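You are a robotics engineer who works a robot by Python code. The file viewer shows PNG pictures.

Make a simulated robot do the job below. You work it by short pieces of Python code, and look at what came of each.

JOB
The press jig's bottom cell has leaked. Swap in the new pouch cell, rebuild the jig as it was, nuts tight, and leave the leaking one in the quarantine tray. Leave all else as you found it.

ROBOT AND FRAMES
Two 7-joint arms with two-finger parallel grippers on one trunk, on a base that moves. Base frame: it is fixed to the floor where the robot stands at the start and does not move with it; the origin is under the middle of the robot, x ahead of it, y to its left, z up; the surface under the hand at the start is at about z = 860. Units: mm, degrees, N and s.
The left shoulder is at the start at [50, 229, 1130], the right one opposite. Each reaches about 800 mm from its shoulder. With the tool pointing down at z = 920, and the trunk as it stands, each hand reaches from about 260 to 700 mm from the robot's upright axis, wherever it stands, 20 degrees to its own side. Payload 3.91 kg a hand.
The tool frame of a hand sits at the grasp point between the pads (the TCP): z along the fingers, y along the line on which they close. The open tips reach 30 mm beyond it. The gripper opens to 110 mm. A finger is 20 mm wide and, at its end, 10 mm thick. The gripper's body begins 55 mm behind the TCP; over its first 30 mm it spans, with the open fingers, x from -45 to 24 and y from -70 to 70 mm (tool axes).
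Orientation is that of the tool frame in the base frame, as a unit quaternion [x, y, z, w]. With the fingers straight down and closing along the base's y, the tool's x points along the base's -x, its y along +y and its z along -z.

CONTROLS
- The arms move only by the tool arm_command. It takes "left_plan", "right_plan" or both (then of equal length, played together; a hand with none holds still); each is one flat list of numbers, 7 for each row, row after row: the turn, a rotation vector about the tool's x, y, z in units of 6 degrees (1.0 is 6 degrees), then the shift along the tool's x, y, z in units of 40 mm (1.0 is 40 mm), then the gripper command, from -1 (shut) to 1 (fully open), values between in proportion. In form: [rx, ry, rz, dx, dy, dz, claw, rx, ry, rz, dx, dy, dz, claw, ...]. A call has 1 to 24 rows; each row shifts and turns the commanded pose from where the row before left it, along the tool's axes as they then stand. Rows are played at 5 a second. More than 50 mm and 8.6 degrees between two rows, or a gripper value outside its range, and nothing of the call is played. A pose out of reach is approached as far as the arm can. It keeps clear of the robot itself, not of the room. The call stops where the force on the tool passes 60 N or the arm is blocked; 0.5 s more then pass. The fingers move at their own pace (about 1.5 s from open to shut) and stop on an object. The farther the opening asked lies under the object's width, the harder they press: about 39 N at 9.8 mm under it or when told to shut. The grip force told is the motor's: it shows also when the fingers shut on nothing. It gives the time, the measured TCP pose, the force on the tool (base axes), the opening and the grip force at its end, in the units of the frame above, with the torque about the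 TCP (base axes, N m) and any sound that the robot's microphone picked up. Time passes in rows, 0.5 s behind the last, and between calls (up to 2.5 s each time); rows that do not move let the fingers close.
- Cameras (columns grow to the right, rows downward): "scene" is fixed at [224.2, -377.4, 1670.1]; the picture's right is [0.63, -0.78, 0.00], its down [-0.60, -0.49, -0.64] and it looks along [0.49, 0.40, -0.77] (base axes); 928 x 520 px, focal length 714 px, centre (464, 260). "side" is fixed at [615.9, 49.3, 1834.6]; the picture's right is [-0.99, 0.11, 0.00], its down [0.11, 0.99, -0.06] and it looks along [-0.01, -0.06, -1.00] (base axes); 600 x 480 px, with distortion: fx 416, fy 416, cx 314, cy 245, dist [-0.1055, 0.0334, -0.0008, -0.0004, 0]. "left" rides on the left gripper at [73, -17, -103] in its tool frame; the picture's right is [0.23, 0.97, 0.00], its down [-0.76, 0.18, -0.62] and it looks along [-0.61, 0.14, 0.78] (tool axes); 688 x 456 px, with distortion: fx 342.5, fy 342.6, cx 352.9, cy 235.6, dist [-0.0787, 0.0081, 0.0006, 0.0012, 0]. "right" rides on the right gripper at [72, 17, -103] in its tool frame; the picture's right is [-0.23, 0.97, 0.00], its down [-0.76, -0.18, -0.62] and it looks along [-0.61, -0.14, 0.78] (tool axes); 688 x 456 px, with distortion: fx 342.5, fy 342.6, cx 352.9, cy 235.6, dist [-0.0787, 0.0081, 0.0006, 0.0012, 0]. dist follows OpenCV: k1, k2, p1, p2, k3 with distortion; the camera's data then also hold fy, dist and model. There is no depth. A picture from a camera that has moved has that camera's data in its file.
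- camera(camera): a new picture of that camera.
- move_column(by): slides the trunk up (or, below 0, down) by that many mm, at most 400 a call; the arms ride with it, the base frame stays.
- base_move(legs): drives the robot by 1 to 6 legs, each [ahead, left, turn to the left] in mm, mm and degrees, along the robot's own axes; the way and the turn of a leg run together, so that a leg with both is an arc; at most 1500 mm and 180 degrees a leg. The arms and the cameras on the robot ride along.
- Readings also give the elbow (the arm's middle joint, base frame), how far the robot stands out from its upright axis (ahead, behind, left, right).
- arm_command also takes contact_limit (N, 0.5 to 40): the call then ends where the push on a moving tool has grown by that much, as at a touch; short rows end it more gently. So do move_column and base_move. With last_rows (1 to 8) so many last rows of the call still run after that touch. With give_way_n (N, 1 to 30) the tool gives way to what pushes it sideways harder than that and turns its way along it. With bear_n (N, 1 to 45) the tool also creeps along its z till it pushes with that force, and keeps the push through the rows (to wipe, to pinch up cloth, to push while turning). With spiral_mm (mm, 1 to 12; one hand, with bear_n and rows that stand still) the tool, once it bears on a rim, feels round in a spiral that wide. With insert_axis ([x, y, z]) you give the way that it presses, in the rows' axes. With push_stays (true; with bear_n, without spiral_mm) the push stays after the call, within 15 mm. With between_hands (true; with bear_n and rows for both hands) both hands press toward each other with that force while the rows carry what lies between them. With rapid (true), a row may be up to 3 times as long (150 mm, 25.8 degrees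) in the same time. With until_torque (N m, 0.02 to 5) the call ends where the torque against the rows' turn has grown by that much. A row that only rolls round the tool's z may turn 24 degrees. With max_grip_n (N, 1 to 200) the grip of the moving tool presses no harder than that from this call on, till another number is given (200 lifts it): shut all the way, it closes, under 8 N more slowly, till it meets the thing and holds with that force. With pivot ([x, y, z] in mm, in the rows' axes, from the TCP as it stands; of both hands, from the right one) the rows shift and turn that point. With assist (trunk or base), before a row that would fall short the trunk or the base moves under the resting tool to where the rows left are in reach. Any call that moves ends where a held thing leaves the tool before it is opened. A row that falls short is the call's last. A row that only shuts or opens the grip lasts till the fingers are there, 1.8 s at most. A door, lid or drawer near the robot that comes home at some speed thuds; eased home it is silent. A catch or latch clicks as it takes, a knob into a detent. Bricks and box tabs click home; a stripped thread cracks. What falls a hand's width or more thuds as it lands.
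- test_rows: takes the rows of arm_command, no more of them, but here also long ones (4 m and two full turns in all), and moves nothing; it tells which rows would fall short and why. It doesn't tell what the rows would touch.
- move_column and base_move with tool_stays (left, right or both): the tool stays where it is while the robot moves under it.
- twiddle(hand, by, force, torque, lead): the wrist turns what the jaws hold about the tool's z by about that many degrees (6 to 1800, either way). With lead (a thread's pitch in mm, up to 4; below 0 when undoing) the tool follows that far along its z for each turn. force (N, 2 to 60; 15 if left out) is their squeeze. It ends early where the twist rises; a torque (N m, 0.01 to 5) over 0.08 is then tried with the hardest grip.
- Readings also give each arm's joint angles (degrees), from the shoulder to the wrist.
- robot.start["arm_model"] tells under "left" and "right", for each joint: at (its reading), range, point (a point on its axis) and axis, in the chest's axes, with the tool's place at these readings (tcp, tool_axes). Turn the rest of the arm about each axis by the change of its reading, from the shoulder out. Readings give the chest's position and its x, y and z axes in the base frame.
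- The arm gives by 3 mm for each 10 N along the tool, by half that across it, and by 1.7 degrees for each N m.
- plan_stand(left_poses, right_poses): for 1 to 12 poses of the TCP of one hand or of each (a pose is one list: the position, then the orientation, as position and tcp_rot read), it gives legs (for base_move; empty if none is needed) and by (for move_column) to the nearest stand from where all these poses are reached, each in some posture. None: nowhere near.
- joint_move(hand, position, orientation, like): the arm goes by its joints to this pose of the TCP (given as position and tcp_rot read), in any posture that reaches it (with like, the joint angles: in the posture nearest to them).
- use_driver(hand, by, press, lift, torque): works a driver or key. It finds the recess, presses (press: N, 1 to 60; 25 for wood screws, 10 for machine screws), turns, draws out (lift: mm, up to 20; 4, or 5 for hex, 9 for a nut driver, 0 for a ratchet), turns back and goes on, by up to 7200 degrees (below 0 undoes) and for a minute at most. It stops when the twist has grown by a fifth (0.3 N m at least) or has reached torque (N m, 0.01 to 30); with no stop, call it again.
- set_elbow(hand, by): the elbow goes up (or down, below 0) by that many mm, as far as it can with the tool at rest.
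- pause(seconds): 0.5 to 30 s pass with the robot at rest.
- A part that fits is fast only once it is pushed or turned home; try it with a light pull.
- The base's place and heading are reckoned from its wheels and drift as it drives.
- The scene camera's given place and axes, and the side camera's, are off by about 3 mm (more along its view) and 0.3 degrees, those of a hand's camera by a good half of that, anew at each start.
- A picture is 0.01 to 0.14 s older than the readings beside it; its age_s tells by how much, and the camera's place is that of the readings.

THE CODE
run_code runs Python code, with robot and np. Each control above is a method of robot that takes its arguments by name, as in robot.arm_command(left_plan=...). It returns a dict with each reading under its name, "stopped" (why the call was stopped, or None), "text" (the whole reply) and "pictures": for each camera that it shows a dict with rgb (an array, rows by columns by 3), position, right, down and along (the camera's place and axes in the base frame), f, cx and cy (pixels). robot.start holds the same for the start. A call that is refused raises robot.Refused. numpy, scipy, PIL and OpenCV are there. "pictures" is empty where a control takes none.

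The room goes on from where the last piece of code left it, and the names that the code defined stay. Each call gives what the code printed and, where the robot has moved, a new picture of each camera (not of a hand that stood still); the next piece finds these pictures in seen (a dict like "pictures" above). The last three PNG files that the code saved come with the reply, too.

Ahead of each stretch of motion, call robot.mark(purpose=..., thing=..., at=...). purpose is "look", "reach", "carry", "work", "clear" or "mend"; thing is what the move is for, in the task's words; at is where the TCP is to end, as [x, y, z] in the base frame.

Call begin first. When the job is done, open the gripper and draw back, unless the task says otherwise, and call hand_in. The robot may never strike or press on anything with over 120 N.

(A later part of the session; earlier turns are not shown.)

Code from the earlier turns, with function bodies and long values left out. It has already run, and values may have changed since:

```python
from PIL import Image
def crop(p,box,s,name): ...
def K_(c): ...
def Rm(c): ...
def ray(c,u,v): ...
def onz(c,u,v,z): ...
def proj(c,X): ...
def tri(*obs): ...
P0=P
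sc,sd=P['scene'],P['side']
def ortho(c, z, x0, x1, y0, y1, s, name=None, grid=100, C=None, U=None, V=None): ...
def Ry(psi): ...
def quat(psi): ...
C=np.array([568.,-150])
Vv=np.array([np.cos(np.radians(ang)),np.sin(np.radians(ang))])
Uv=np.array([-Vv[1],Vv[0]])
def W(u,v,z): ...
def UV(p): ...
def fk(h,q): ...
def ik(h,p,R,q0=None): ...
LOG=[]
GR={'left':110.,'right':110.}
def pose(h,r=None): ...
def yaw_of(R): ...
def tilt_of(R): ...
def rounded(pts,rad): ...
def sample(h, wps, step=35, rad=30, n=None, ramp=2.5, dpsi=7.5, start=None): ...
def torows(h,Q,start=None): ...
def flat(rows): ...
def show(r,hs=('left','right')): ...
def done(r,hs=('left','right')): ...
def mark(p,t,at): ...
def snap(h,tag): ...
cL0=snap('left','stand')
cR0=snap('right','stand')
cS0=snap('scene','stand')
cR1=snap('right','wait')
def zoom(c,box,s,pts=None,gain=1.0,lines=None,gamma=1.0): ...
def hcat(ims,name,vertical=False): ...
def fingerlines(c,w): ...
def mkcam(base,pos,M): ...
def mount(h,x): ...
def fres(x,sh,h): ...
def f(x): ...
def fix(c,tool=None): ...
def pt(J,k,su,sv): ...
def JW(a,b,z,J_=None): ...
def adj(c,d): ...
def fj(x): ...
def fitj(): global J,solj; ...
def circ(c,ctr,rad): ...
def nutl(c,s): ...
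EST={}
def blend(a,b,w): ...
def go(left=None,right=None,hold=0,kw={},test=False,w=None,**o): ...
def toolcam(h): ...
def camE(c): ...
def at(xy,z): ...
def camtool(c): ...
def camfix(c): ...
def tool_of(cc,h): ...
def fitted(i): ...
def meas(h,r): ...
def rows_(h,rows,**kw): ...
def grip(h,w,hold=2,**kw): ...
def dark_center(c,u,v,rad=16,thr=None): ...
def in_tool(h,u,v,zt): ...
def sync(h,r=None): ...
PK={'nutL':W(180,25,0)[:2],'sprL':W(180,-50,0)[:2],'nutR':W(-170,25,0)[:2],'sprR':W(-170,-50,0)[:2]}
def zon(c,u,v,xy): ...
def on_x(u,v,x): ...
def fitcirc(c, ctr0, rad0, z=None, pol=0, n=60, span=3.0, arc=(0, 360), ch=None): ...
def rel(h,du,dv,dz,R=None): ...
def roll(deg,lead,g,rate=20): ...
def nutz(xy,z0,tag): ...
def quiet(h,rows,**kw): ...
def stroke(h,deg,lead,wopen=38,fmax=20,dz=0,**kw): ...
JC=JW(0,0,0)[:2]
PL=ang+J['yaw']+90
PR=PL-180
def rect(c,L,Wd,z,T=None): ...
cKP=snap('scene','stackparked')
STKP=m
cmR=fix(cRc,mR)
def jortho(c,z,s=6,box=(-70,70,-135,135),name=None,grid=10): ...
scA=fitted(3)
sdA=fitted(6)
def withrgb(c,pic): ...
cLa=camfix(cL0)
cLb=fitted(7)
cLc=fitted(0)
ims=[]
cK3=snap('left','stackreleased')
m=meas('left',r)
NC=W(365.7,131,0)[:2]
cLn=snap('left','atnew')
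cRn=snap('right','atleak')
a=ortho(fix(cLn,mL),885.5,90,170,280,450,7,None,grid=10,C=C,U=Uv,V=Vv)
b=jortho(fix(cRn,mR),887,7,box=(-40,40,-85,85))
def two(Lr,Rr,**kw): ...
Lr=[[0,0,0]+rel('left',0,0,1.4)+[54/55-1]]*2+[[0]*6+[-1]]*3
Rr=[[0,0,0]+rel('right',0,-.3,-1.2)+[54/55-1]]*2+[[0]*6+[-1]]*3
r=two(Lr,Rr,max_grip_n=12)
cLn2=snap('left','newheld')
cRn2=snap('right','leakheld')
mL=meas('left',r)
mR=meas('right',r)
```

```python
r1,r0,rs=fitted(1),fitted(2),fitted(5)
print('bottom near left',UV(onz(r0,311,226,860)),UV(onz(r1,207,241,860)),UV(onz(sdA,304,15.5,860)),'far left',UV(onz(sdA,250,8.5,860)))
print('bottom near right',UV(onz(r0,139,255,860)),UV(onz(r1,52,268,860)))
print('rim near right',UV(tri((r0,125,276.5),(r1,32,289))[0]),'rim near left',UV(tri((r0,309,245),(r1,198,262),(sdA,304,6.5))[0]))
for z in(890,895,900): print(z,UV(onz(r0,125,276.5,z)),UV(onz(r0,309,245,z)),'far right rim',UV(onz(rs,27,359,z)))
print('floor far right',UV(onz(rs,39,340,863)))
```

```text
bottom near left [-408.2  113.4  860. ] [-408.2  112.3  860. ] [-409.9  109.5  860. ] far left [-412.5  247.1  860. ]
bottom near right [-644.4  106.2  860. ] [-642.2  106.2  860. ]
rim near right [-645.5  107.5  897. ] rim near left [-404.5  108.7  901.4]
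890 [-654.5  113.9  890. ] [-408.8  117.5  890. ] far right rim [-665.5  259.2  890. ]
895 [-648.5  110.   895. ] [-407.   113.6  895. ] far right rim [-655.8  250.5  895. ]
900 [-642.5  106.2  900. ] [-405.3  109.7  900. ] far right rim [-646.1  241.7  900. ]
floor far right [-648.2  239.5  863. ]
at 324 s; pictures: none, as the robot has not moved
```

```python
TR=W(-517,174,0)[:2]
mark('carry','leaking cell and new cell',at(TR,897))
r=go(left=[(at(EST['left'][0],945),PL,0)],right=[(at(EST['right'][0],946),PR,0)],step=12,ramp=2,hold=0,w=.2)
cLn3=snap('left','newup');cRn3=snap('right','leakup')
hcat([zoom(x,(220,0,500,300),2.5) for x in (cLn2,cLn3)],'a.png');hcat([zoom(x,(220,0,500,300),2.5) for x in (cRn2,cRn3)],'b.png')
pl=dict(left=[(W(366,131,965),PL,0),(W(260,25,1027),PL,0),(at(JC,1027),PL,0),(at(JC,925),PL,0)],right=[(at(JC,1030),PR,0),(W(-250,15,1030),PR,0),(at(TR,990),PR,0),(at(TR,912),PR,0)],step=38,rad=25,ramp=3)
go(test=True,**pl)
```

```text
t 325.8 stopped: None
  left uvz [366.2 131.3 945.5] psi 76.8 tilt [-0.34, -0.12] F [-0.6, 0.2, -1.3] T [-0.01, 0.0, -0.01] w 47.8 g 11.4 q [81.2, 55.6, -73.6, 58.3, -98.8, 95.4, -88.2]
  right uvz [  6.3   2.  944.8] psi -103.3 tilt [0.09, 0.07] F [-0.1, -0.4, -1.7] T [0.03, 0.03, 0.03] w 47.6 g 11.6 q [93.8, -7.4, -94.7, 76.3, -85.1, 85.8, -6.8]
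  > left joints allow a turn about the tool's z of: [80.0, -260.0]
  > right joints allow a turn about the tool's z of: [180.0, -160.0]
   left rows 5 meas-target [0.1 0.2 1.6] tcp-target [-0.2  0.6  0.5] rot [-0.09, 0.25, -0.02]
   right rows 5 meas-target [-0.4 -1.2 -1.1] tcp-target [-0.2 -1.2 -1.2] rot [0.02, -0.04, 0.1]
22 every row is in reach
at 326 s; pictures: scene, right, left, side, a.png, b.png
```

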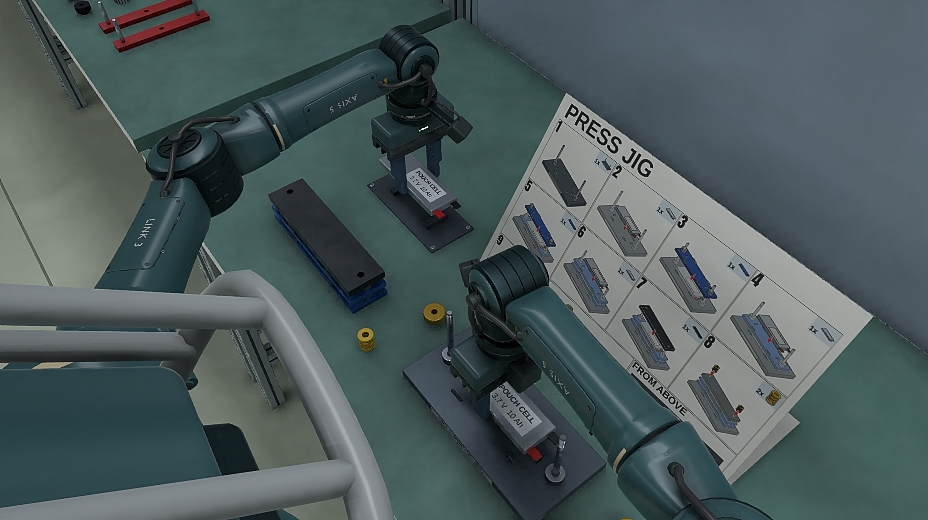

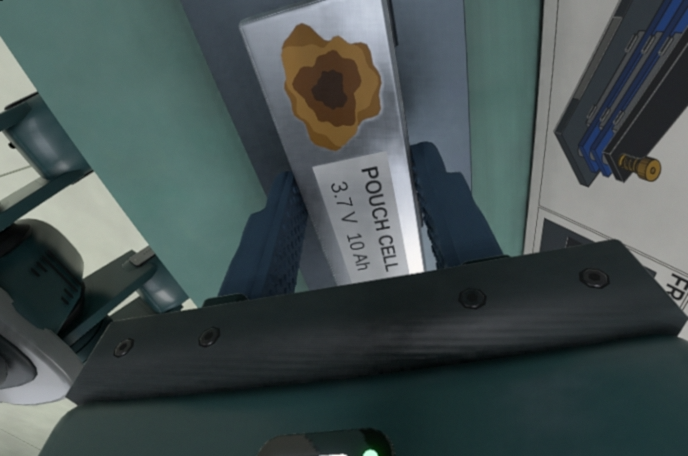

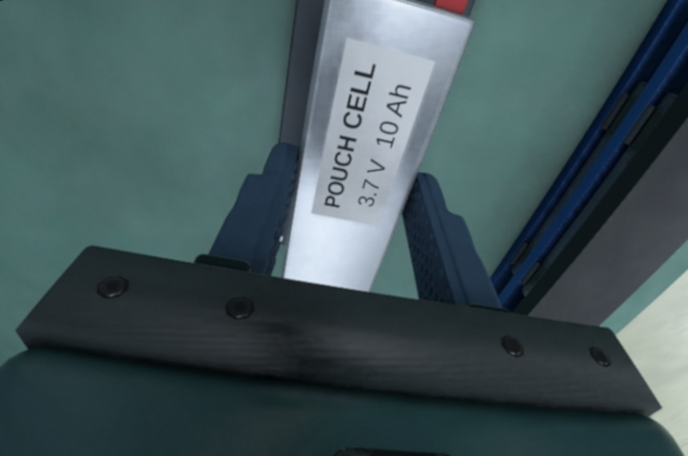

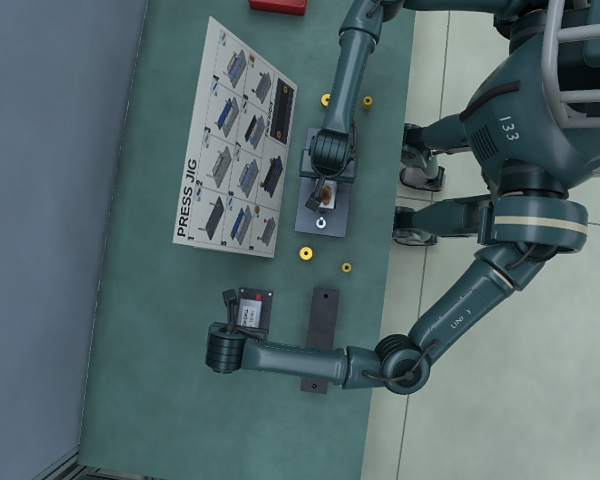

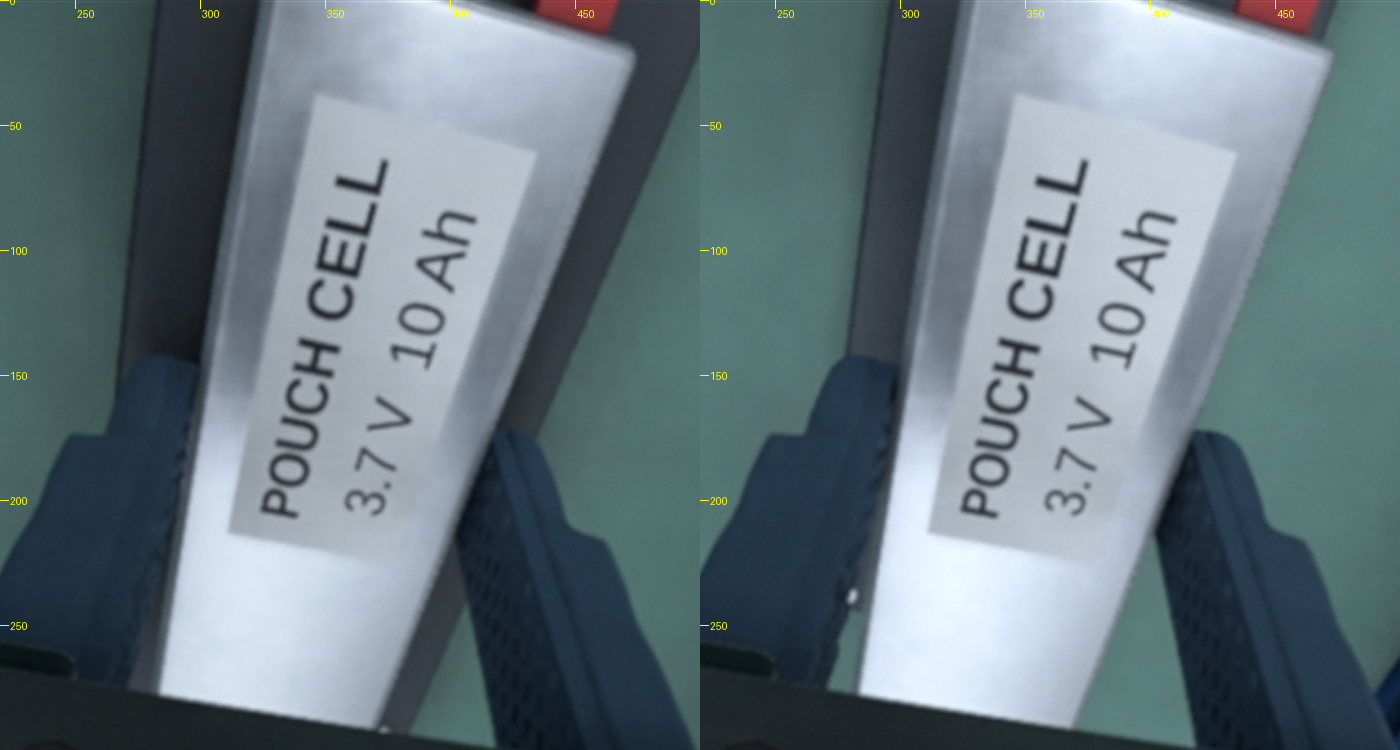

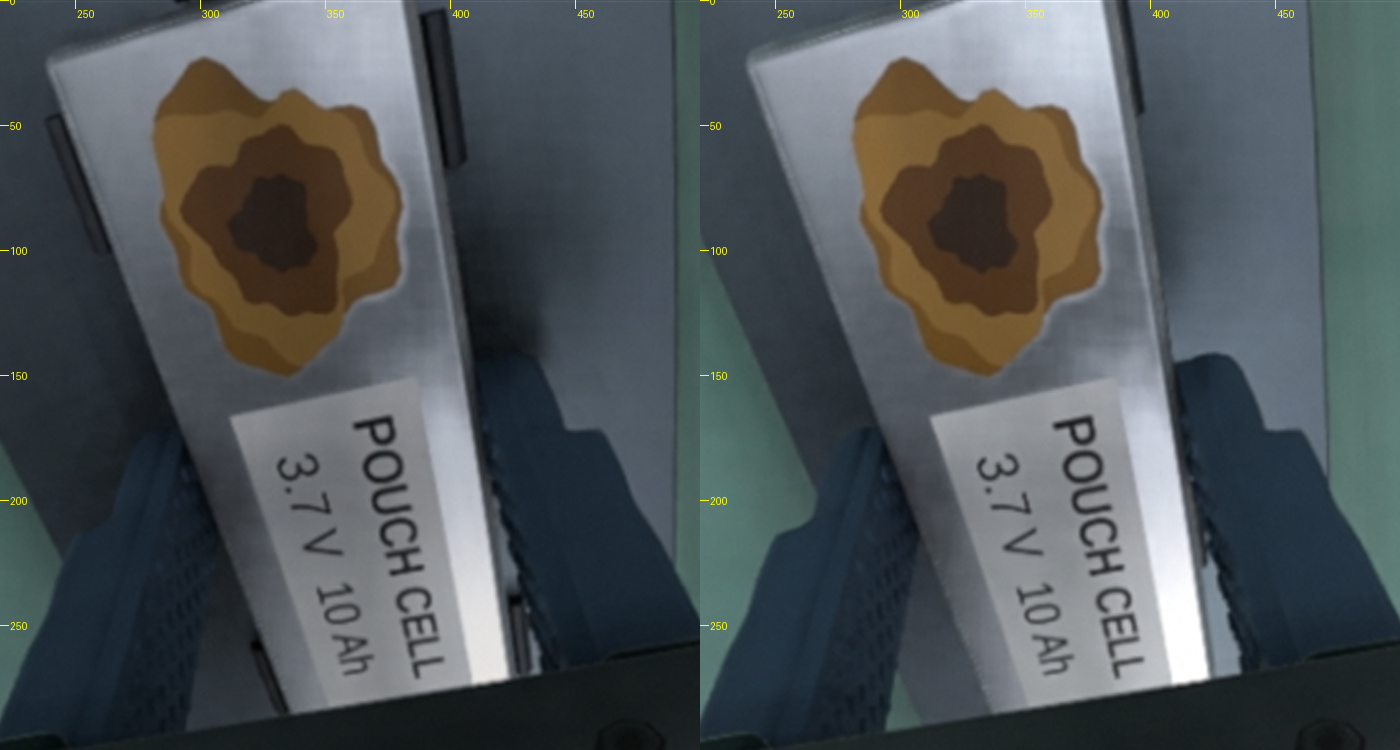

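```python
r=go(w=.3,**pl)
cLn4=snap('left','newover');cRn4=snap('right','tray');cSn=snap('scene','newover');mL=meas('left',r);mR=meas('right',r);print(UV(mL[0]),UV(mR[0]))
zoom(cSn,(395,320,615,520),5,gamma=.7).save('a.png')
```

```text
t 330.7 stopped: None
  left uvz [  2.6   2.9 925.2] psi 76.8 tilt [-0.16, 0.02] F [-0.3, 0.0, -1.9] T [-0.01, -0.01, -0.01] w 47.8 g 10.9 q [84.2, 38.2, -86.4, 111.9, -94.0, 91.6, -16.2]
  right uvz [-515.4  172.9  910.7] psi -103.2 tilt [0.09, 0.07] F [0.2, -0.9, -2.2] T [0.01, -0.05, 0.02] w 47.6 g 11.9 q [86.5, 45.3, -90.4, 56.6, -90.4, 86.2, -79.0]
  > left joints allow a turn about the tool's z of: [150.0, -190.0]
  > right joints allow a turn about the tool's z of: [250.0, -90.0]
   left rows 22 meas-target [-2.6  0.8  0.4] tcp-target [-3.3  1.1  0.2] rot [-0.14, 0.2, -0.01]
   right rows 22 meas-target [ 1.2 -0.9 -2. ] tcp-target [ 1.6 -1.1 -1.3] rot [0.03, 0.08, 0.1]
[  3.3   2.6 925.4] [-515.8  173.1  910. ]
at 331 s; pictures: scene, right, left, side, a.png
```

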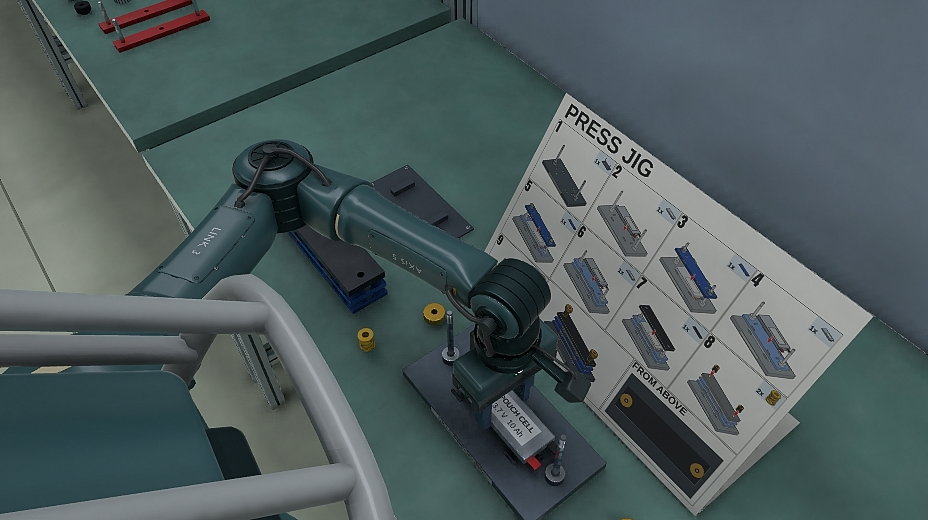

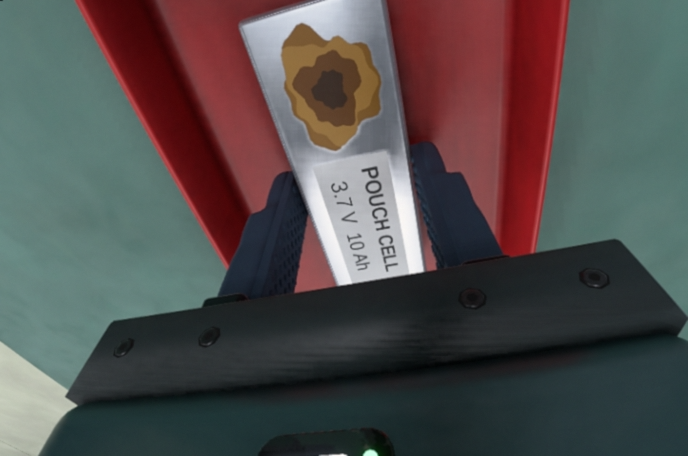

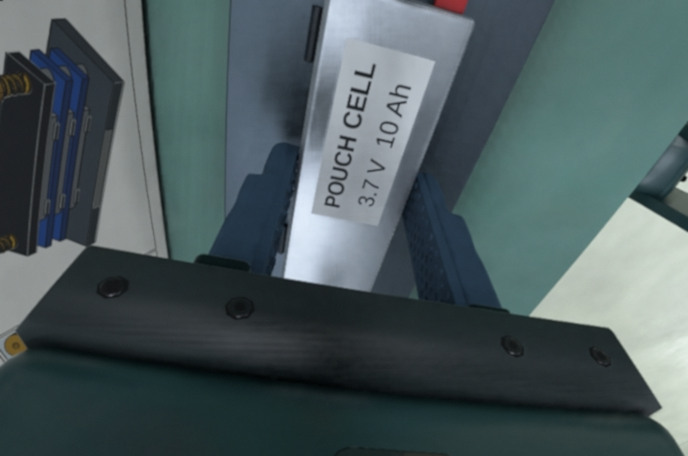

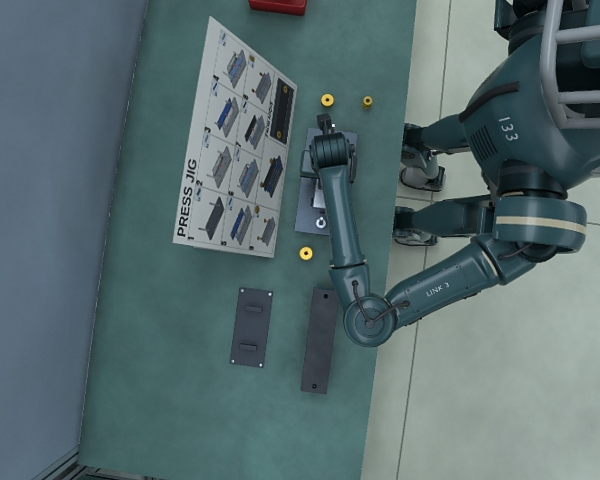

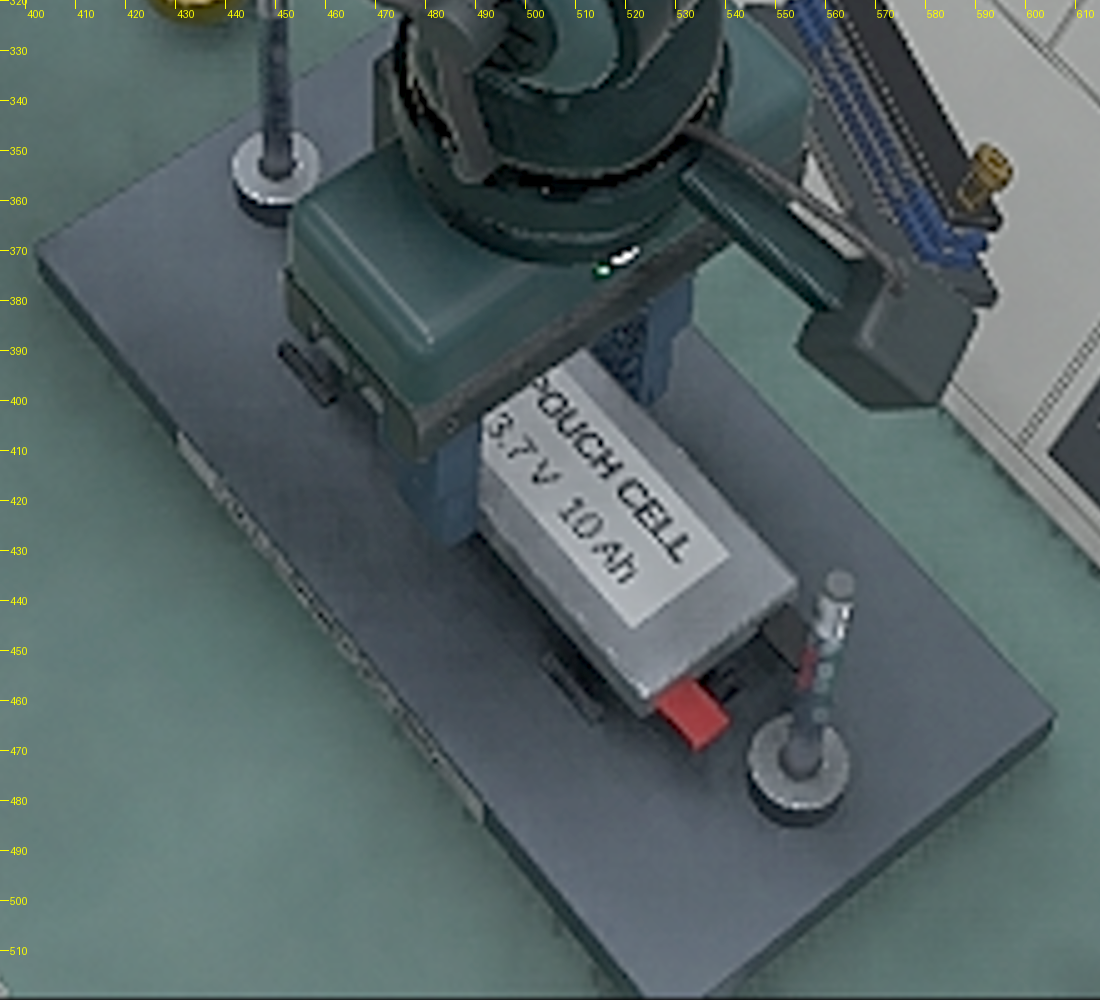

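```python
cm=fix(cLn4,mL)
zt=mL[0][2]-21.3
bx=(-36,36,-90,72)
a=hcat([jortho(withrgb(scA,cKP),887,5.5,box=bx),jortho(withrgb(scA,cSn),zt,5.5,box=bx)],None)
b=hcat([jortho(cm,878,5.5,box=bx),jortho(cm,zt,5.5,box=bx)],None)
c_=hcat([jortho(cmR,878,5.5,box=bx),jortho(withrgb(scA,cSn),878,5.5,box=bx)],None)
hcat([a,b,c_],'a.png',True)
```

```text
at 331 s; pictures: a.png
```

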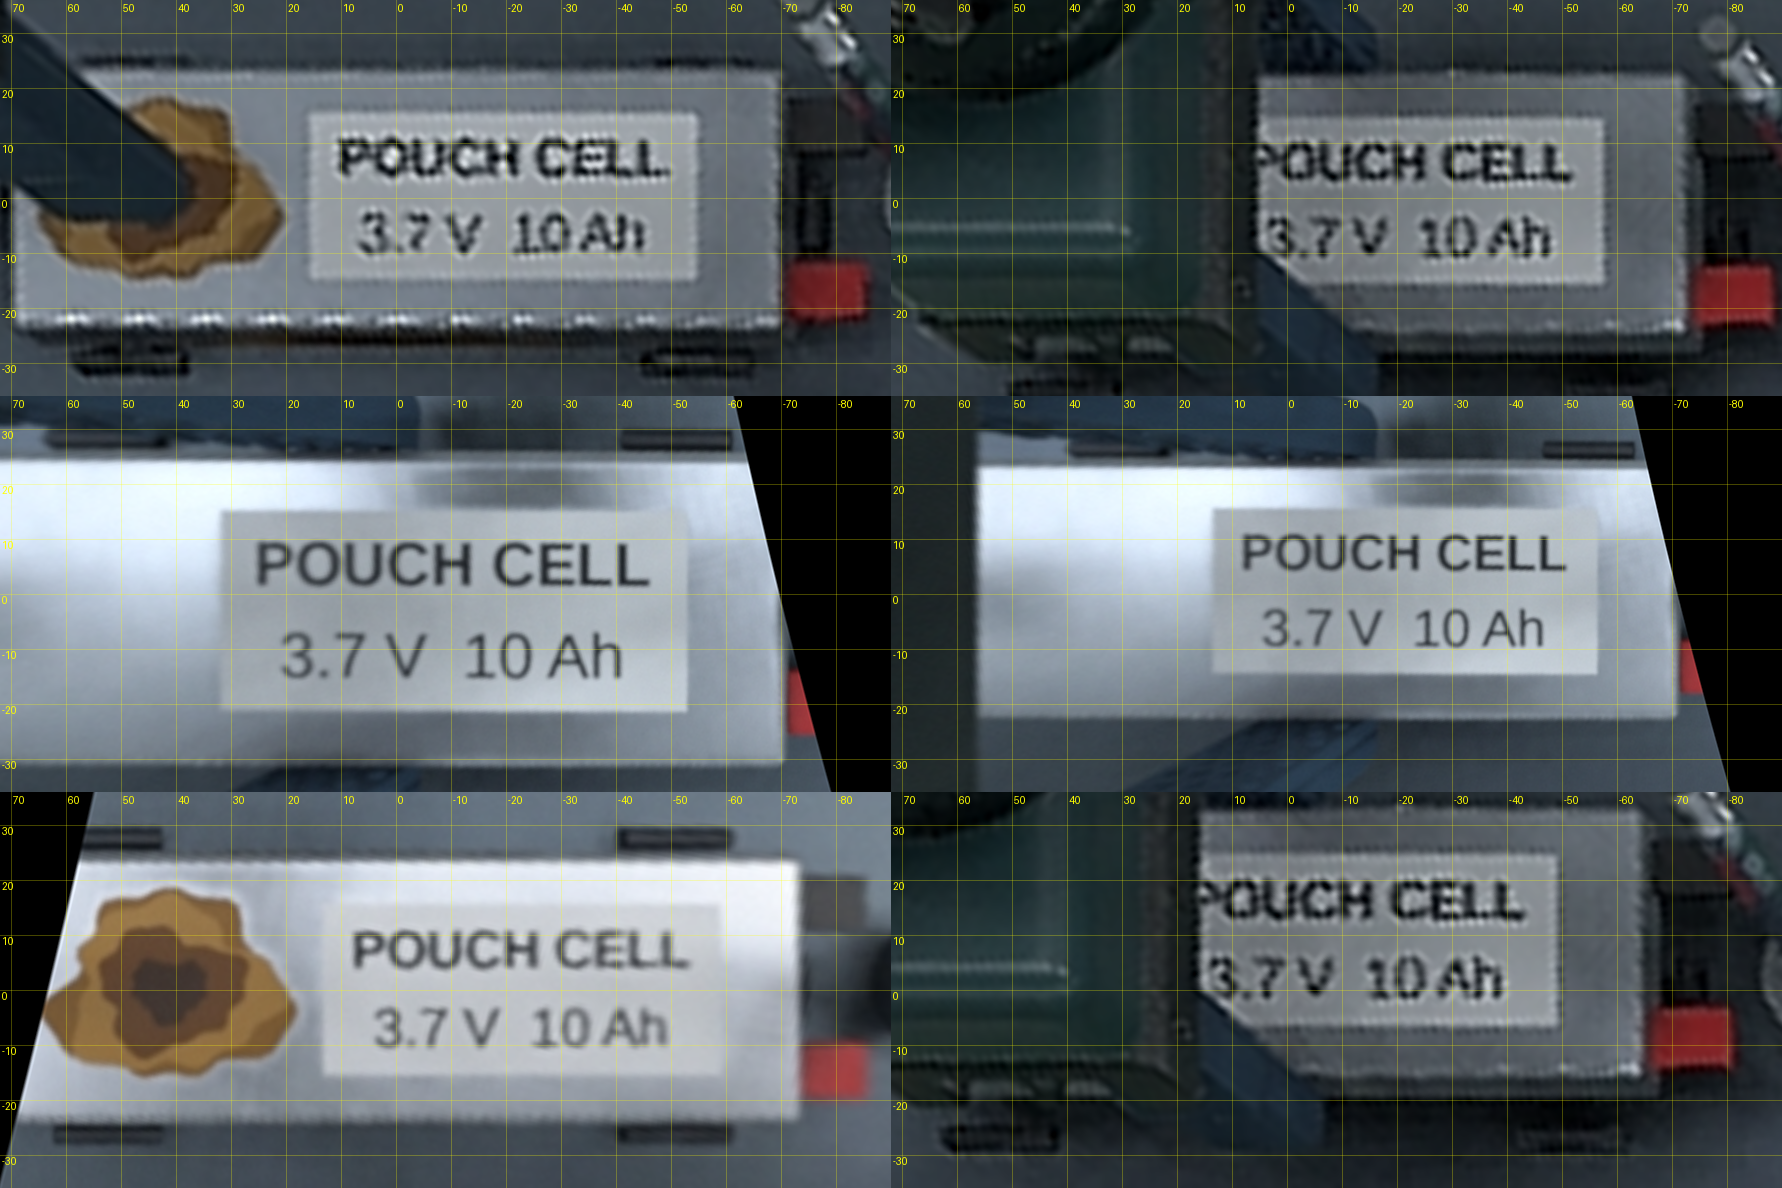

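```python
mark('carry','new cell',at(JC,908))
Lr=[[0,0,0]+rel('left',1.6/3,.3/3,-10.5/3)+[-1]]*3
Rr=[[0,0,0]+rel('right',0,0,-7/3)+[-1]]*3
r=two(Lr,Rr)
def cellcheck():
    global mL
    c=snap('left','new');cs=snap('scene','new');mL=meas('left',r);cm=fix(c,mL);zt=mL[0][2]-21.3;print(UV(mL[0]),yaw_of(mL[1]))
    a=hcat([jortho(withrgb(scA,cKP),887,5.5,box=bx),jortho(withrgb(scA,cs),zt,5.5,box=bx)],None)
    b=hcat([jortho(cm,878,5.5,box=bx),jortho(cm,zt,5.5,box=bx)],None)
    hcat([a,b],'a.png',True)
cellcheck()
```

```text
t 331.7 stopped: None
  left uvz [  5.1   2.7 915.1] psi 76.8 tilt [-0.16, 0.02] F [0.6, -0.6, -1.9] T [-0.02, -0.03, 0.01] w 47.8 g 11.5 q [83.2, 38.5, -87.1, 111.5, -95.3, 90.7, -16.9]
  right uvz [-515.8  172.9  903.6] psi -103.2 tilt [0.09, 0.07] F [0.6, 0.4, -1.4] T [0.0, 0.01, 0.0] w 47.6 g 11.7 q [85.9, 45.2, -90.5, 56.3, -90.5, 85.6, -79.1]
  > left joints allow a turn about the tool's z of: [150.0, -190.0]
  > right joints allow a turn about the tool's z of: [250.0, -90.0]
[  5.5   3.3 915.9] 76.66788575789232
at 332 s; pictures: scene, right, left, side, a.png
```

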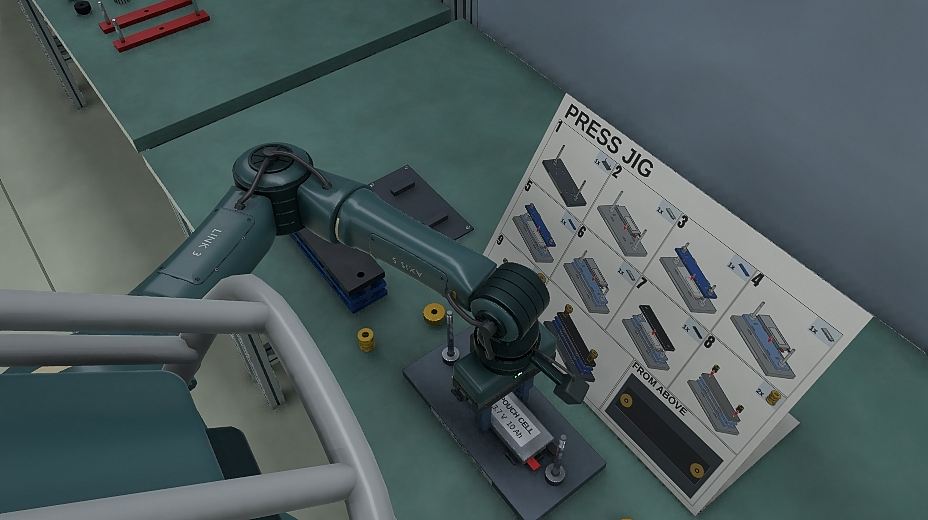

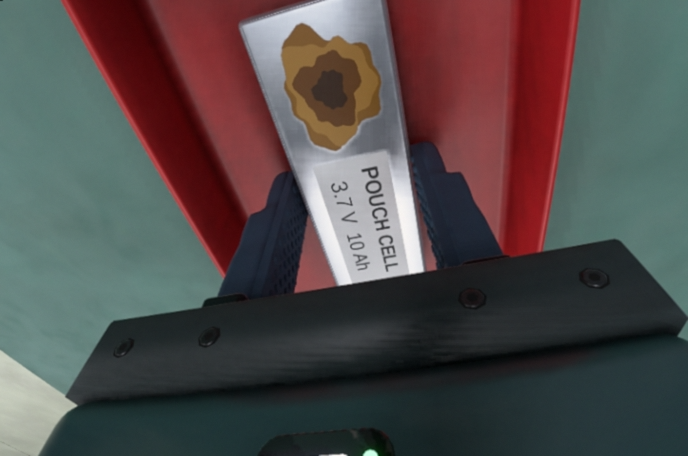

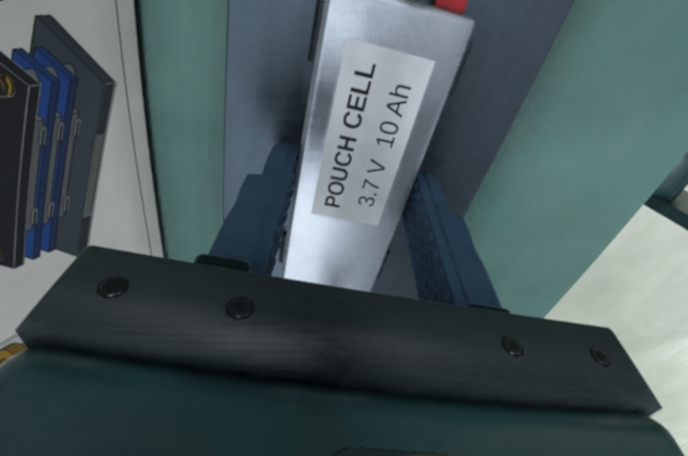

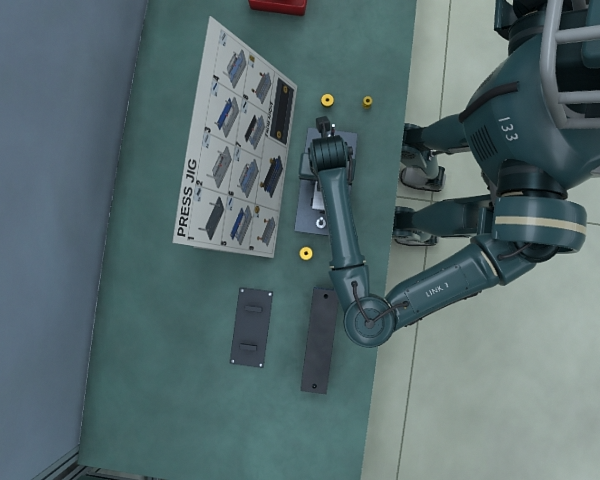

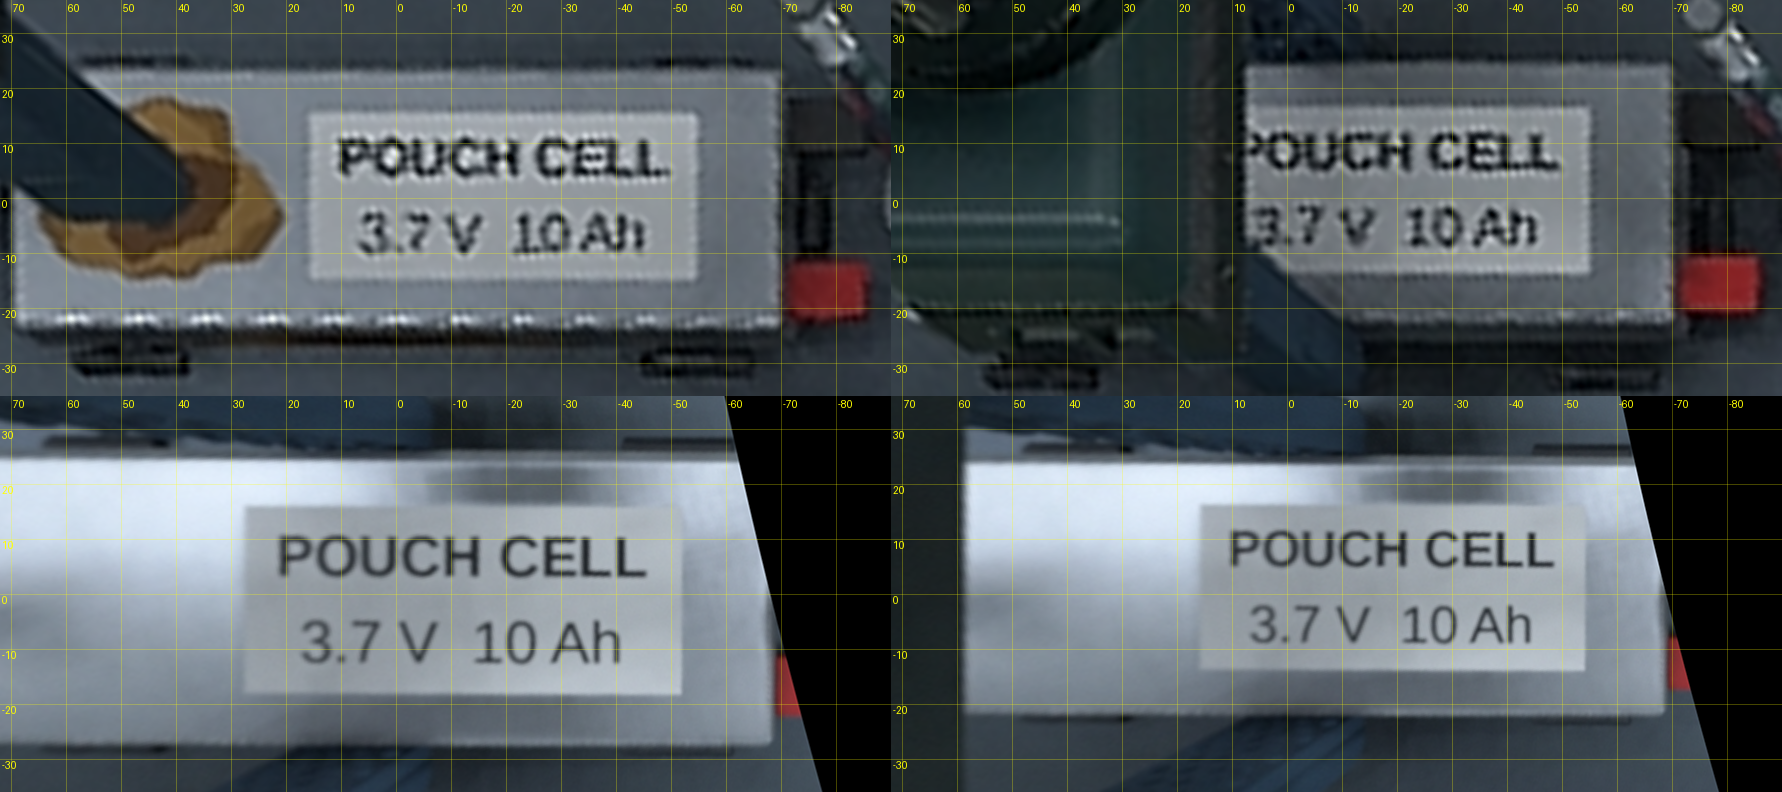

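```python
r=rows_('left',[[0,0,0]+rel('left',0,-.6,-2)+[-1]]+[[0,0,0]+rel('left',0,0,-2)+[-1]]*5,contact_limit=4)
cellcheck()
mark('carry','leaking cell',at(TR,897))
r=rows_('right',[[0,0,0]+rel('right',0,0,-2.5)+[-1]]*6,contact_limit=4)
mR=meas('right',r);print(UV(mR[0]))
```

```text
t 333.2 stopped: stopped in row 5 (left hand): the force on the tool changed by as much as was asked; the commanded pose now lies on the row's line, as far along as the tool got
  left uvz [  5.8   1.6 908.5] psi 76.8 tilt [-0.16, 0.02] F [0.3, 0.3, -2.1] T [-0.02, 0.03, 0.01] w 47.8 g 11.5 q [82.5, 38.6, -87.4, 111.7, -96.0, 90.1, -16.8]
  > left joints allow a turn about the tool's z of: [150.0, -190.0]
  > stopped in row 5 (left hand): the force on the tool changed by as much as was asked; the commanded pose now lies on the row's line, as far along as the tool got
[  6.5   1.7 909.6] 76.71921550315642
t 334.9 stopped: stopped in row 6 (right hand): the force on the tool changed by as much as was asked; the commanded pose now lies on the row's line, as far along as the tool got
  right uvz [-515.5  173.1  895.4] psi -103.2 tilt [0.09, 0.07] F [0.0, 0.0, -0.6] T [0.06, 0.01, 0.05] w 47.6 g 11.5 q [85.1, 44.9, -90.5, 55.7, -90.6, 84.8, -79.4]
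  > right joints allow a turn about the tool's z of: [250.0, -90.0]
  > stopped in row 6 (right hand): the force on the tool changed by as much as was asked; the commanded pose now lies on the row's line, as far along as the tool got
[-516.2  173.7  895.8]
at 335 s; pictures: scene, right, left, side, a.png
```

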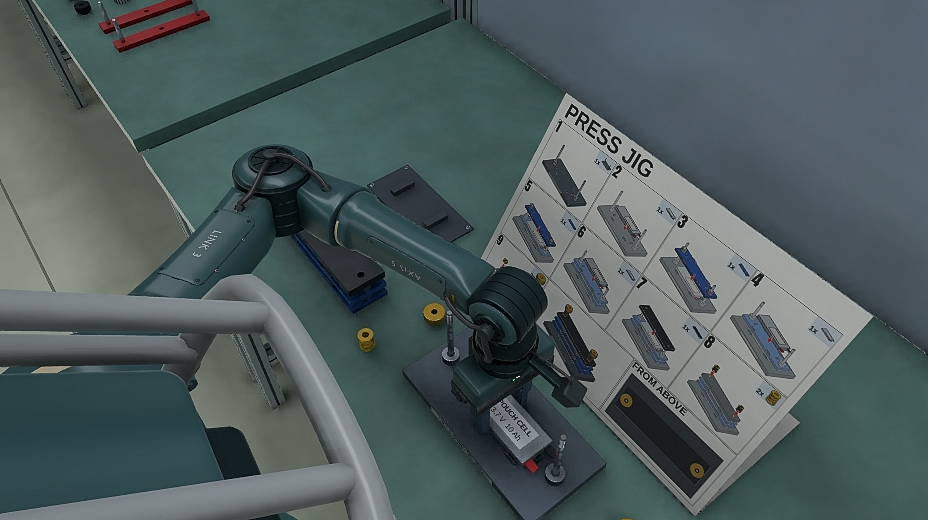

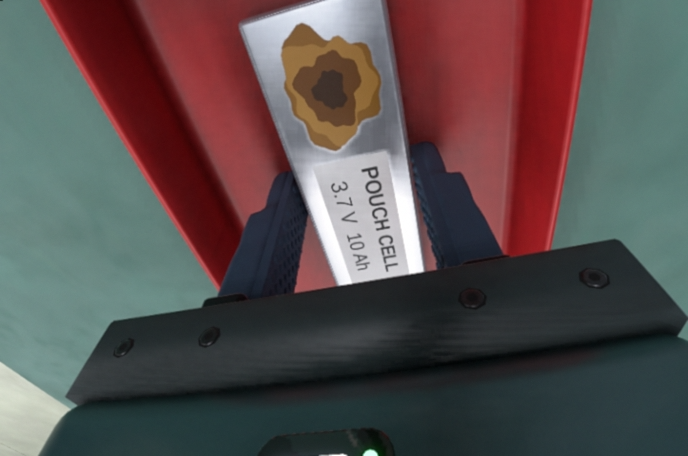

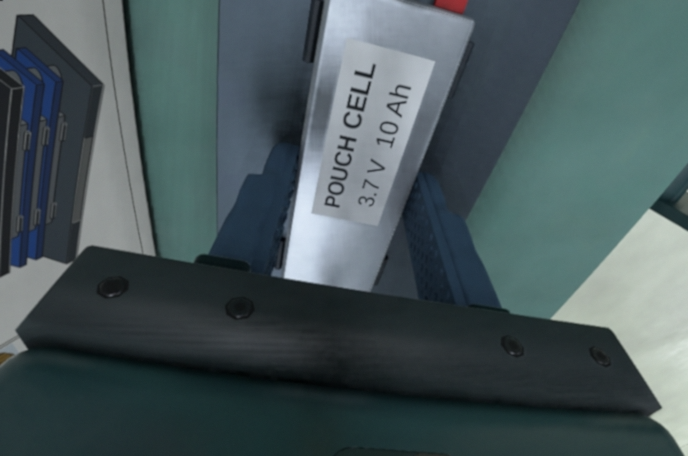

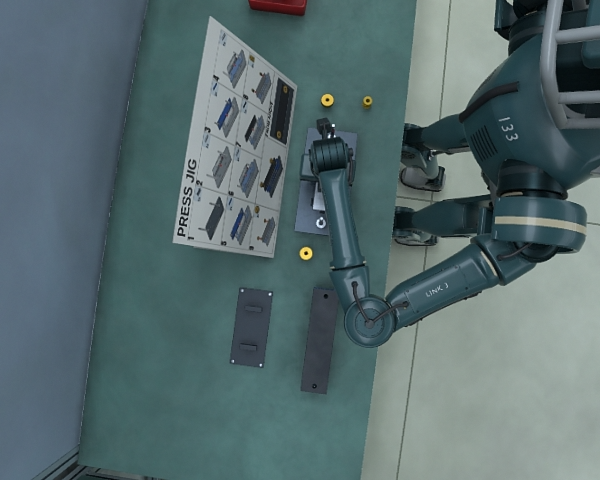

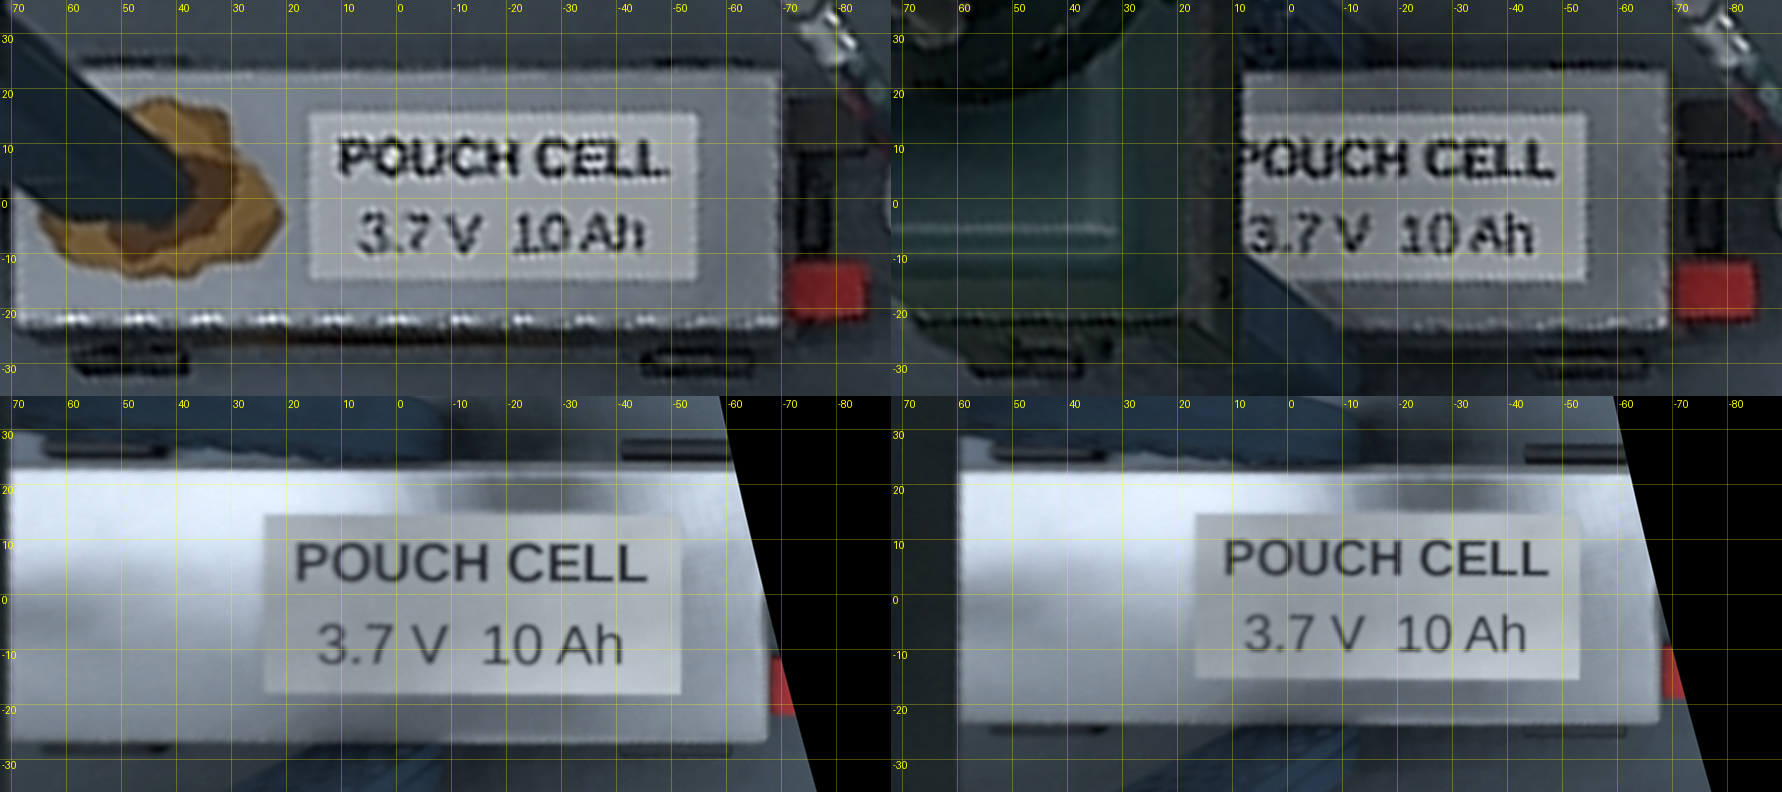

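```python
mark('clear','new cell and leaking cell',at(JC,1025))
r=two([[0]*6+[62/55-1]],[[0]*6+[62/55-1]]);GR['left']=GR['right']=62
cTray=snap('right','trayreleased');cLn5=snap('left','newreleased')
for h in('left','right'):
    m=meas(h,r);EST[h]=(m[0],blend(EST[h],m,.3)[1])
SP=W(367.3,-30.7,0)[:2]
mark('reach','plates and good cells',at(SP,893.5))
pl=dict(left=[(at(JC,1025),PL,62),(W(200,-10,1025),PL,72),(at(SP,985),PL,74),(at(SP,895),PL,72)],
        right=[(at(TR,985),PR,62),(W(-330,20,985),-60,45),(at(PK['sprR'],965),-20,36),(at(PK['sprR'],895),-13.3,34)],step=36,rad=25,ramp=3)
go(test=True,**pl)
r=go(w=.3,**pl)
cSn2=snap('scene','newplaced');cK4=snap('left','atstack2');cRs=snap('right','atspr2');mL=meas('left',r);mR=meas('right',r);print(UV(mL[0]),UV(mR[0]),UV(at(PK['sprR'],0)))
hcat([jortho(withrgb(scA,cKP),887,5.5),jortho(withrgb(scA,cSn2),887,5.5)],'a.png',True)
cm=fix(cRs,mR);b,rb=fitcirc(cm,at(PK['sprR'],885),10.5,span=3.5,ch=[1,0,-1],pol=-1);print('spring',UV(b),rb)
zoom(cm,(280,120,430,290),5,lines=[circ(cm,at(b,z),rad) for z,rad in((860,10.5),(885,10.5))],gamma=.7).save('b.png')
hcat([Image.fromarray(x['rgb']) for x in (cK3,cK4)],'c.png')
```

```text
t 335.4 stopped: None
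  left uvz [  5.7   1.6 908.8] psi 76.8 tilt [-0.18, -0.14] F [0.4, -0.7, -0.3] T [-0.02, -0.04, -0.01] w 61.8 g 0.0 q [82.5, 38.6, -87.4, 111.7, -96.0, 90.1, -16.8]
  right uvz [-515.6  173.   895.3] psi -103.2 tilt [0.09, 0.07] F [-0.2, 0.2, 0.0] T [0.03, -0.07, -0.01] w 61.8 g 0.0 q [85.1, 44.8, -90.5, 55.7, -90.6, 84.8, -79.4]
  > left joints allow a turn about the tool's z of: [150.0, -190.0]
  > right joints allow a turn about the tool's z of: [250.0, -90.0]
19 every row is in reach
t 339.9 stopped: None
  left uvz [365.  -29.7 892.7] psi 76.6 tilt [-0.07, 0.09] F [-0.2, -0.3, -0.2] T [0.03, -0.01, 0.0] w 73.0 g 0.0 q [75.3, 87.1, -84.5, 101.2, -92.5, 81.3, -75.7]
  right uvz [-199.4  -71.6  894.9] psi -13.4 tilt [-0.07, 0.35] F [0.3, 0.7, 0.7] T [-0.01, 0.0, -0.03] w 35.4 g 0.1 q [84.0, 32.8, -94.3, 123.2, -98.3, 86.2, -89.2]
  > left joints allow a turn about the tool's z of: [90.0, -240.0]
  > right joints allow a turn about the tool's z of: [270.0, -80.0]
   left rows 19 meas-target [-1.8  0.8 -2.3] tcp-target [-2.3  1.  -2.3] rot [0.05, 0.07, -0.15]
   right rows 19 meas-target [ 0.3 -0.3  0.5] tcp-target [ 0.4 -0.6 -0.1] rot [0.28, -0.11, -0.16]
[365.5 -29.9 892.7] [-199.5  -71.4  895.5] [-199.8  -71.     0. ]
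spring [-198.5  -70.8  885. ] 10.327208150352359
at 340 s; pictures: scene, right, left, side, a.png, b.png, c.png
```

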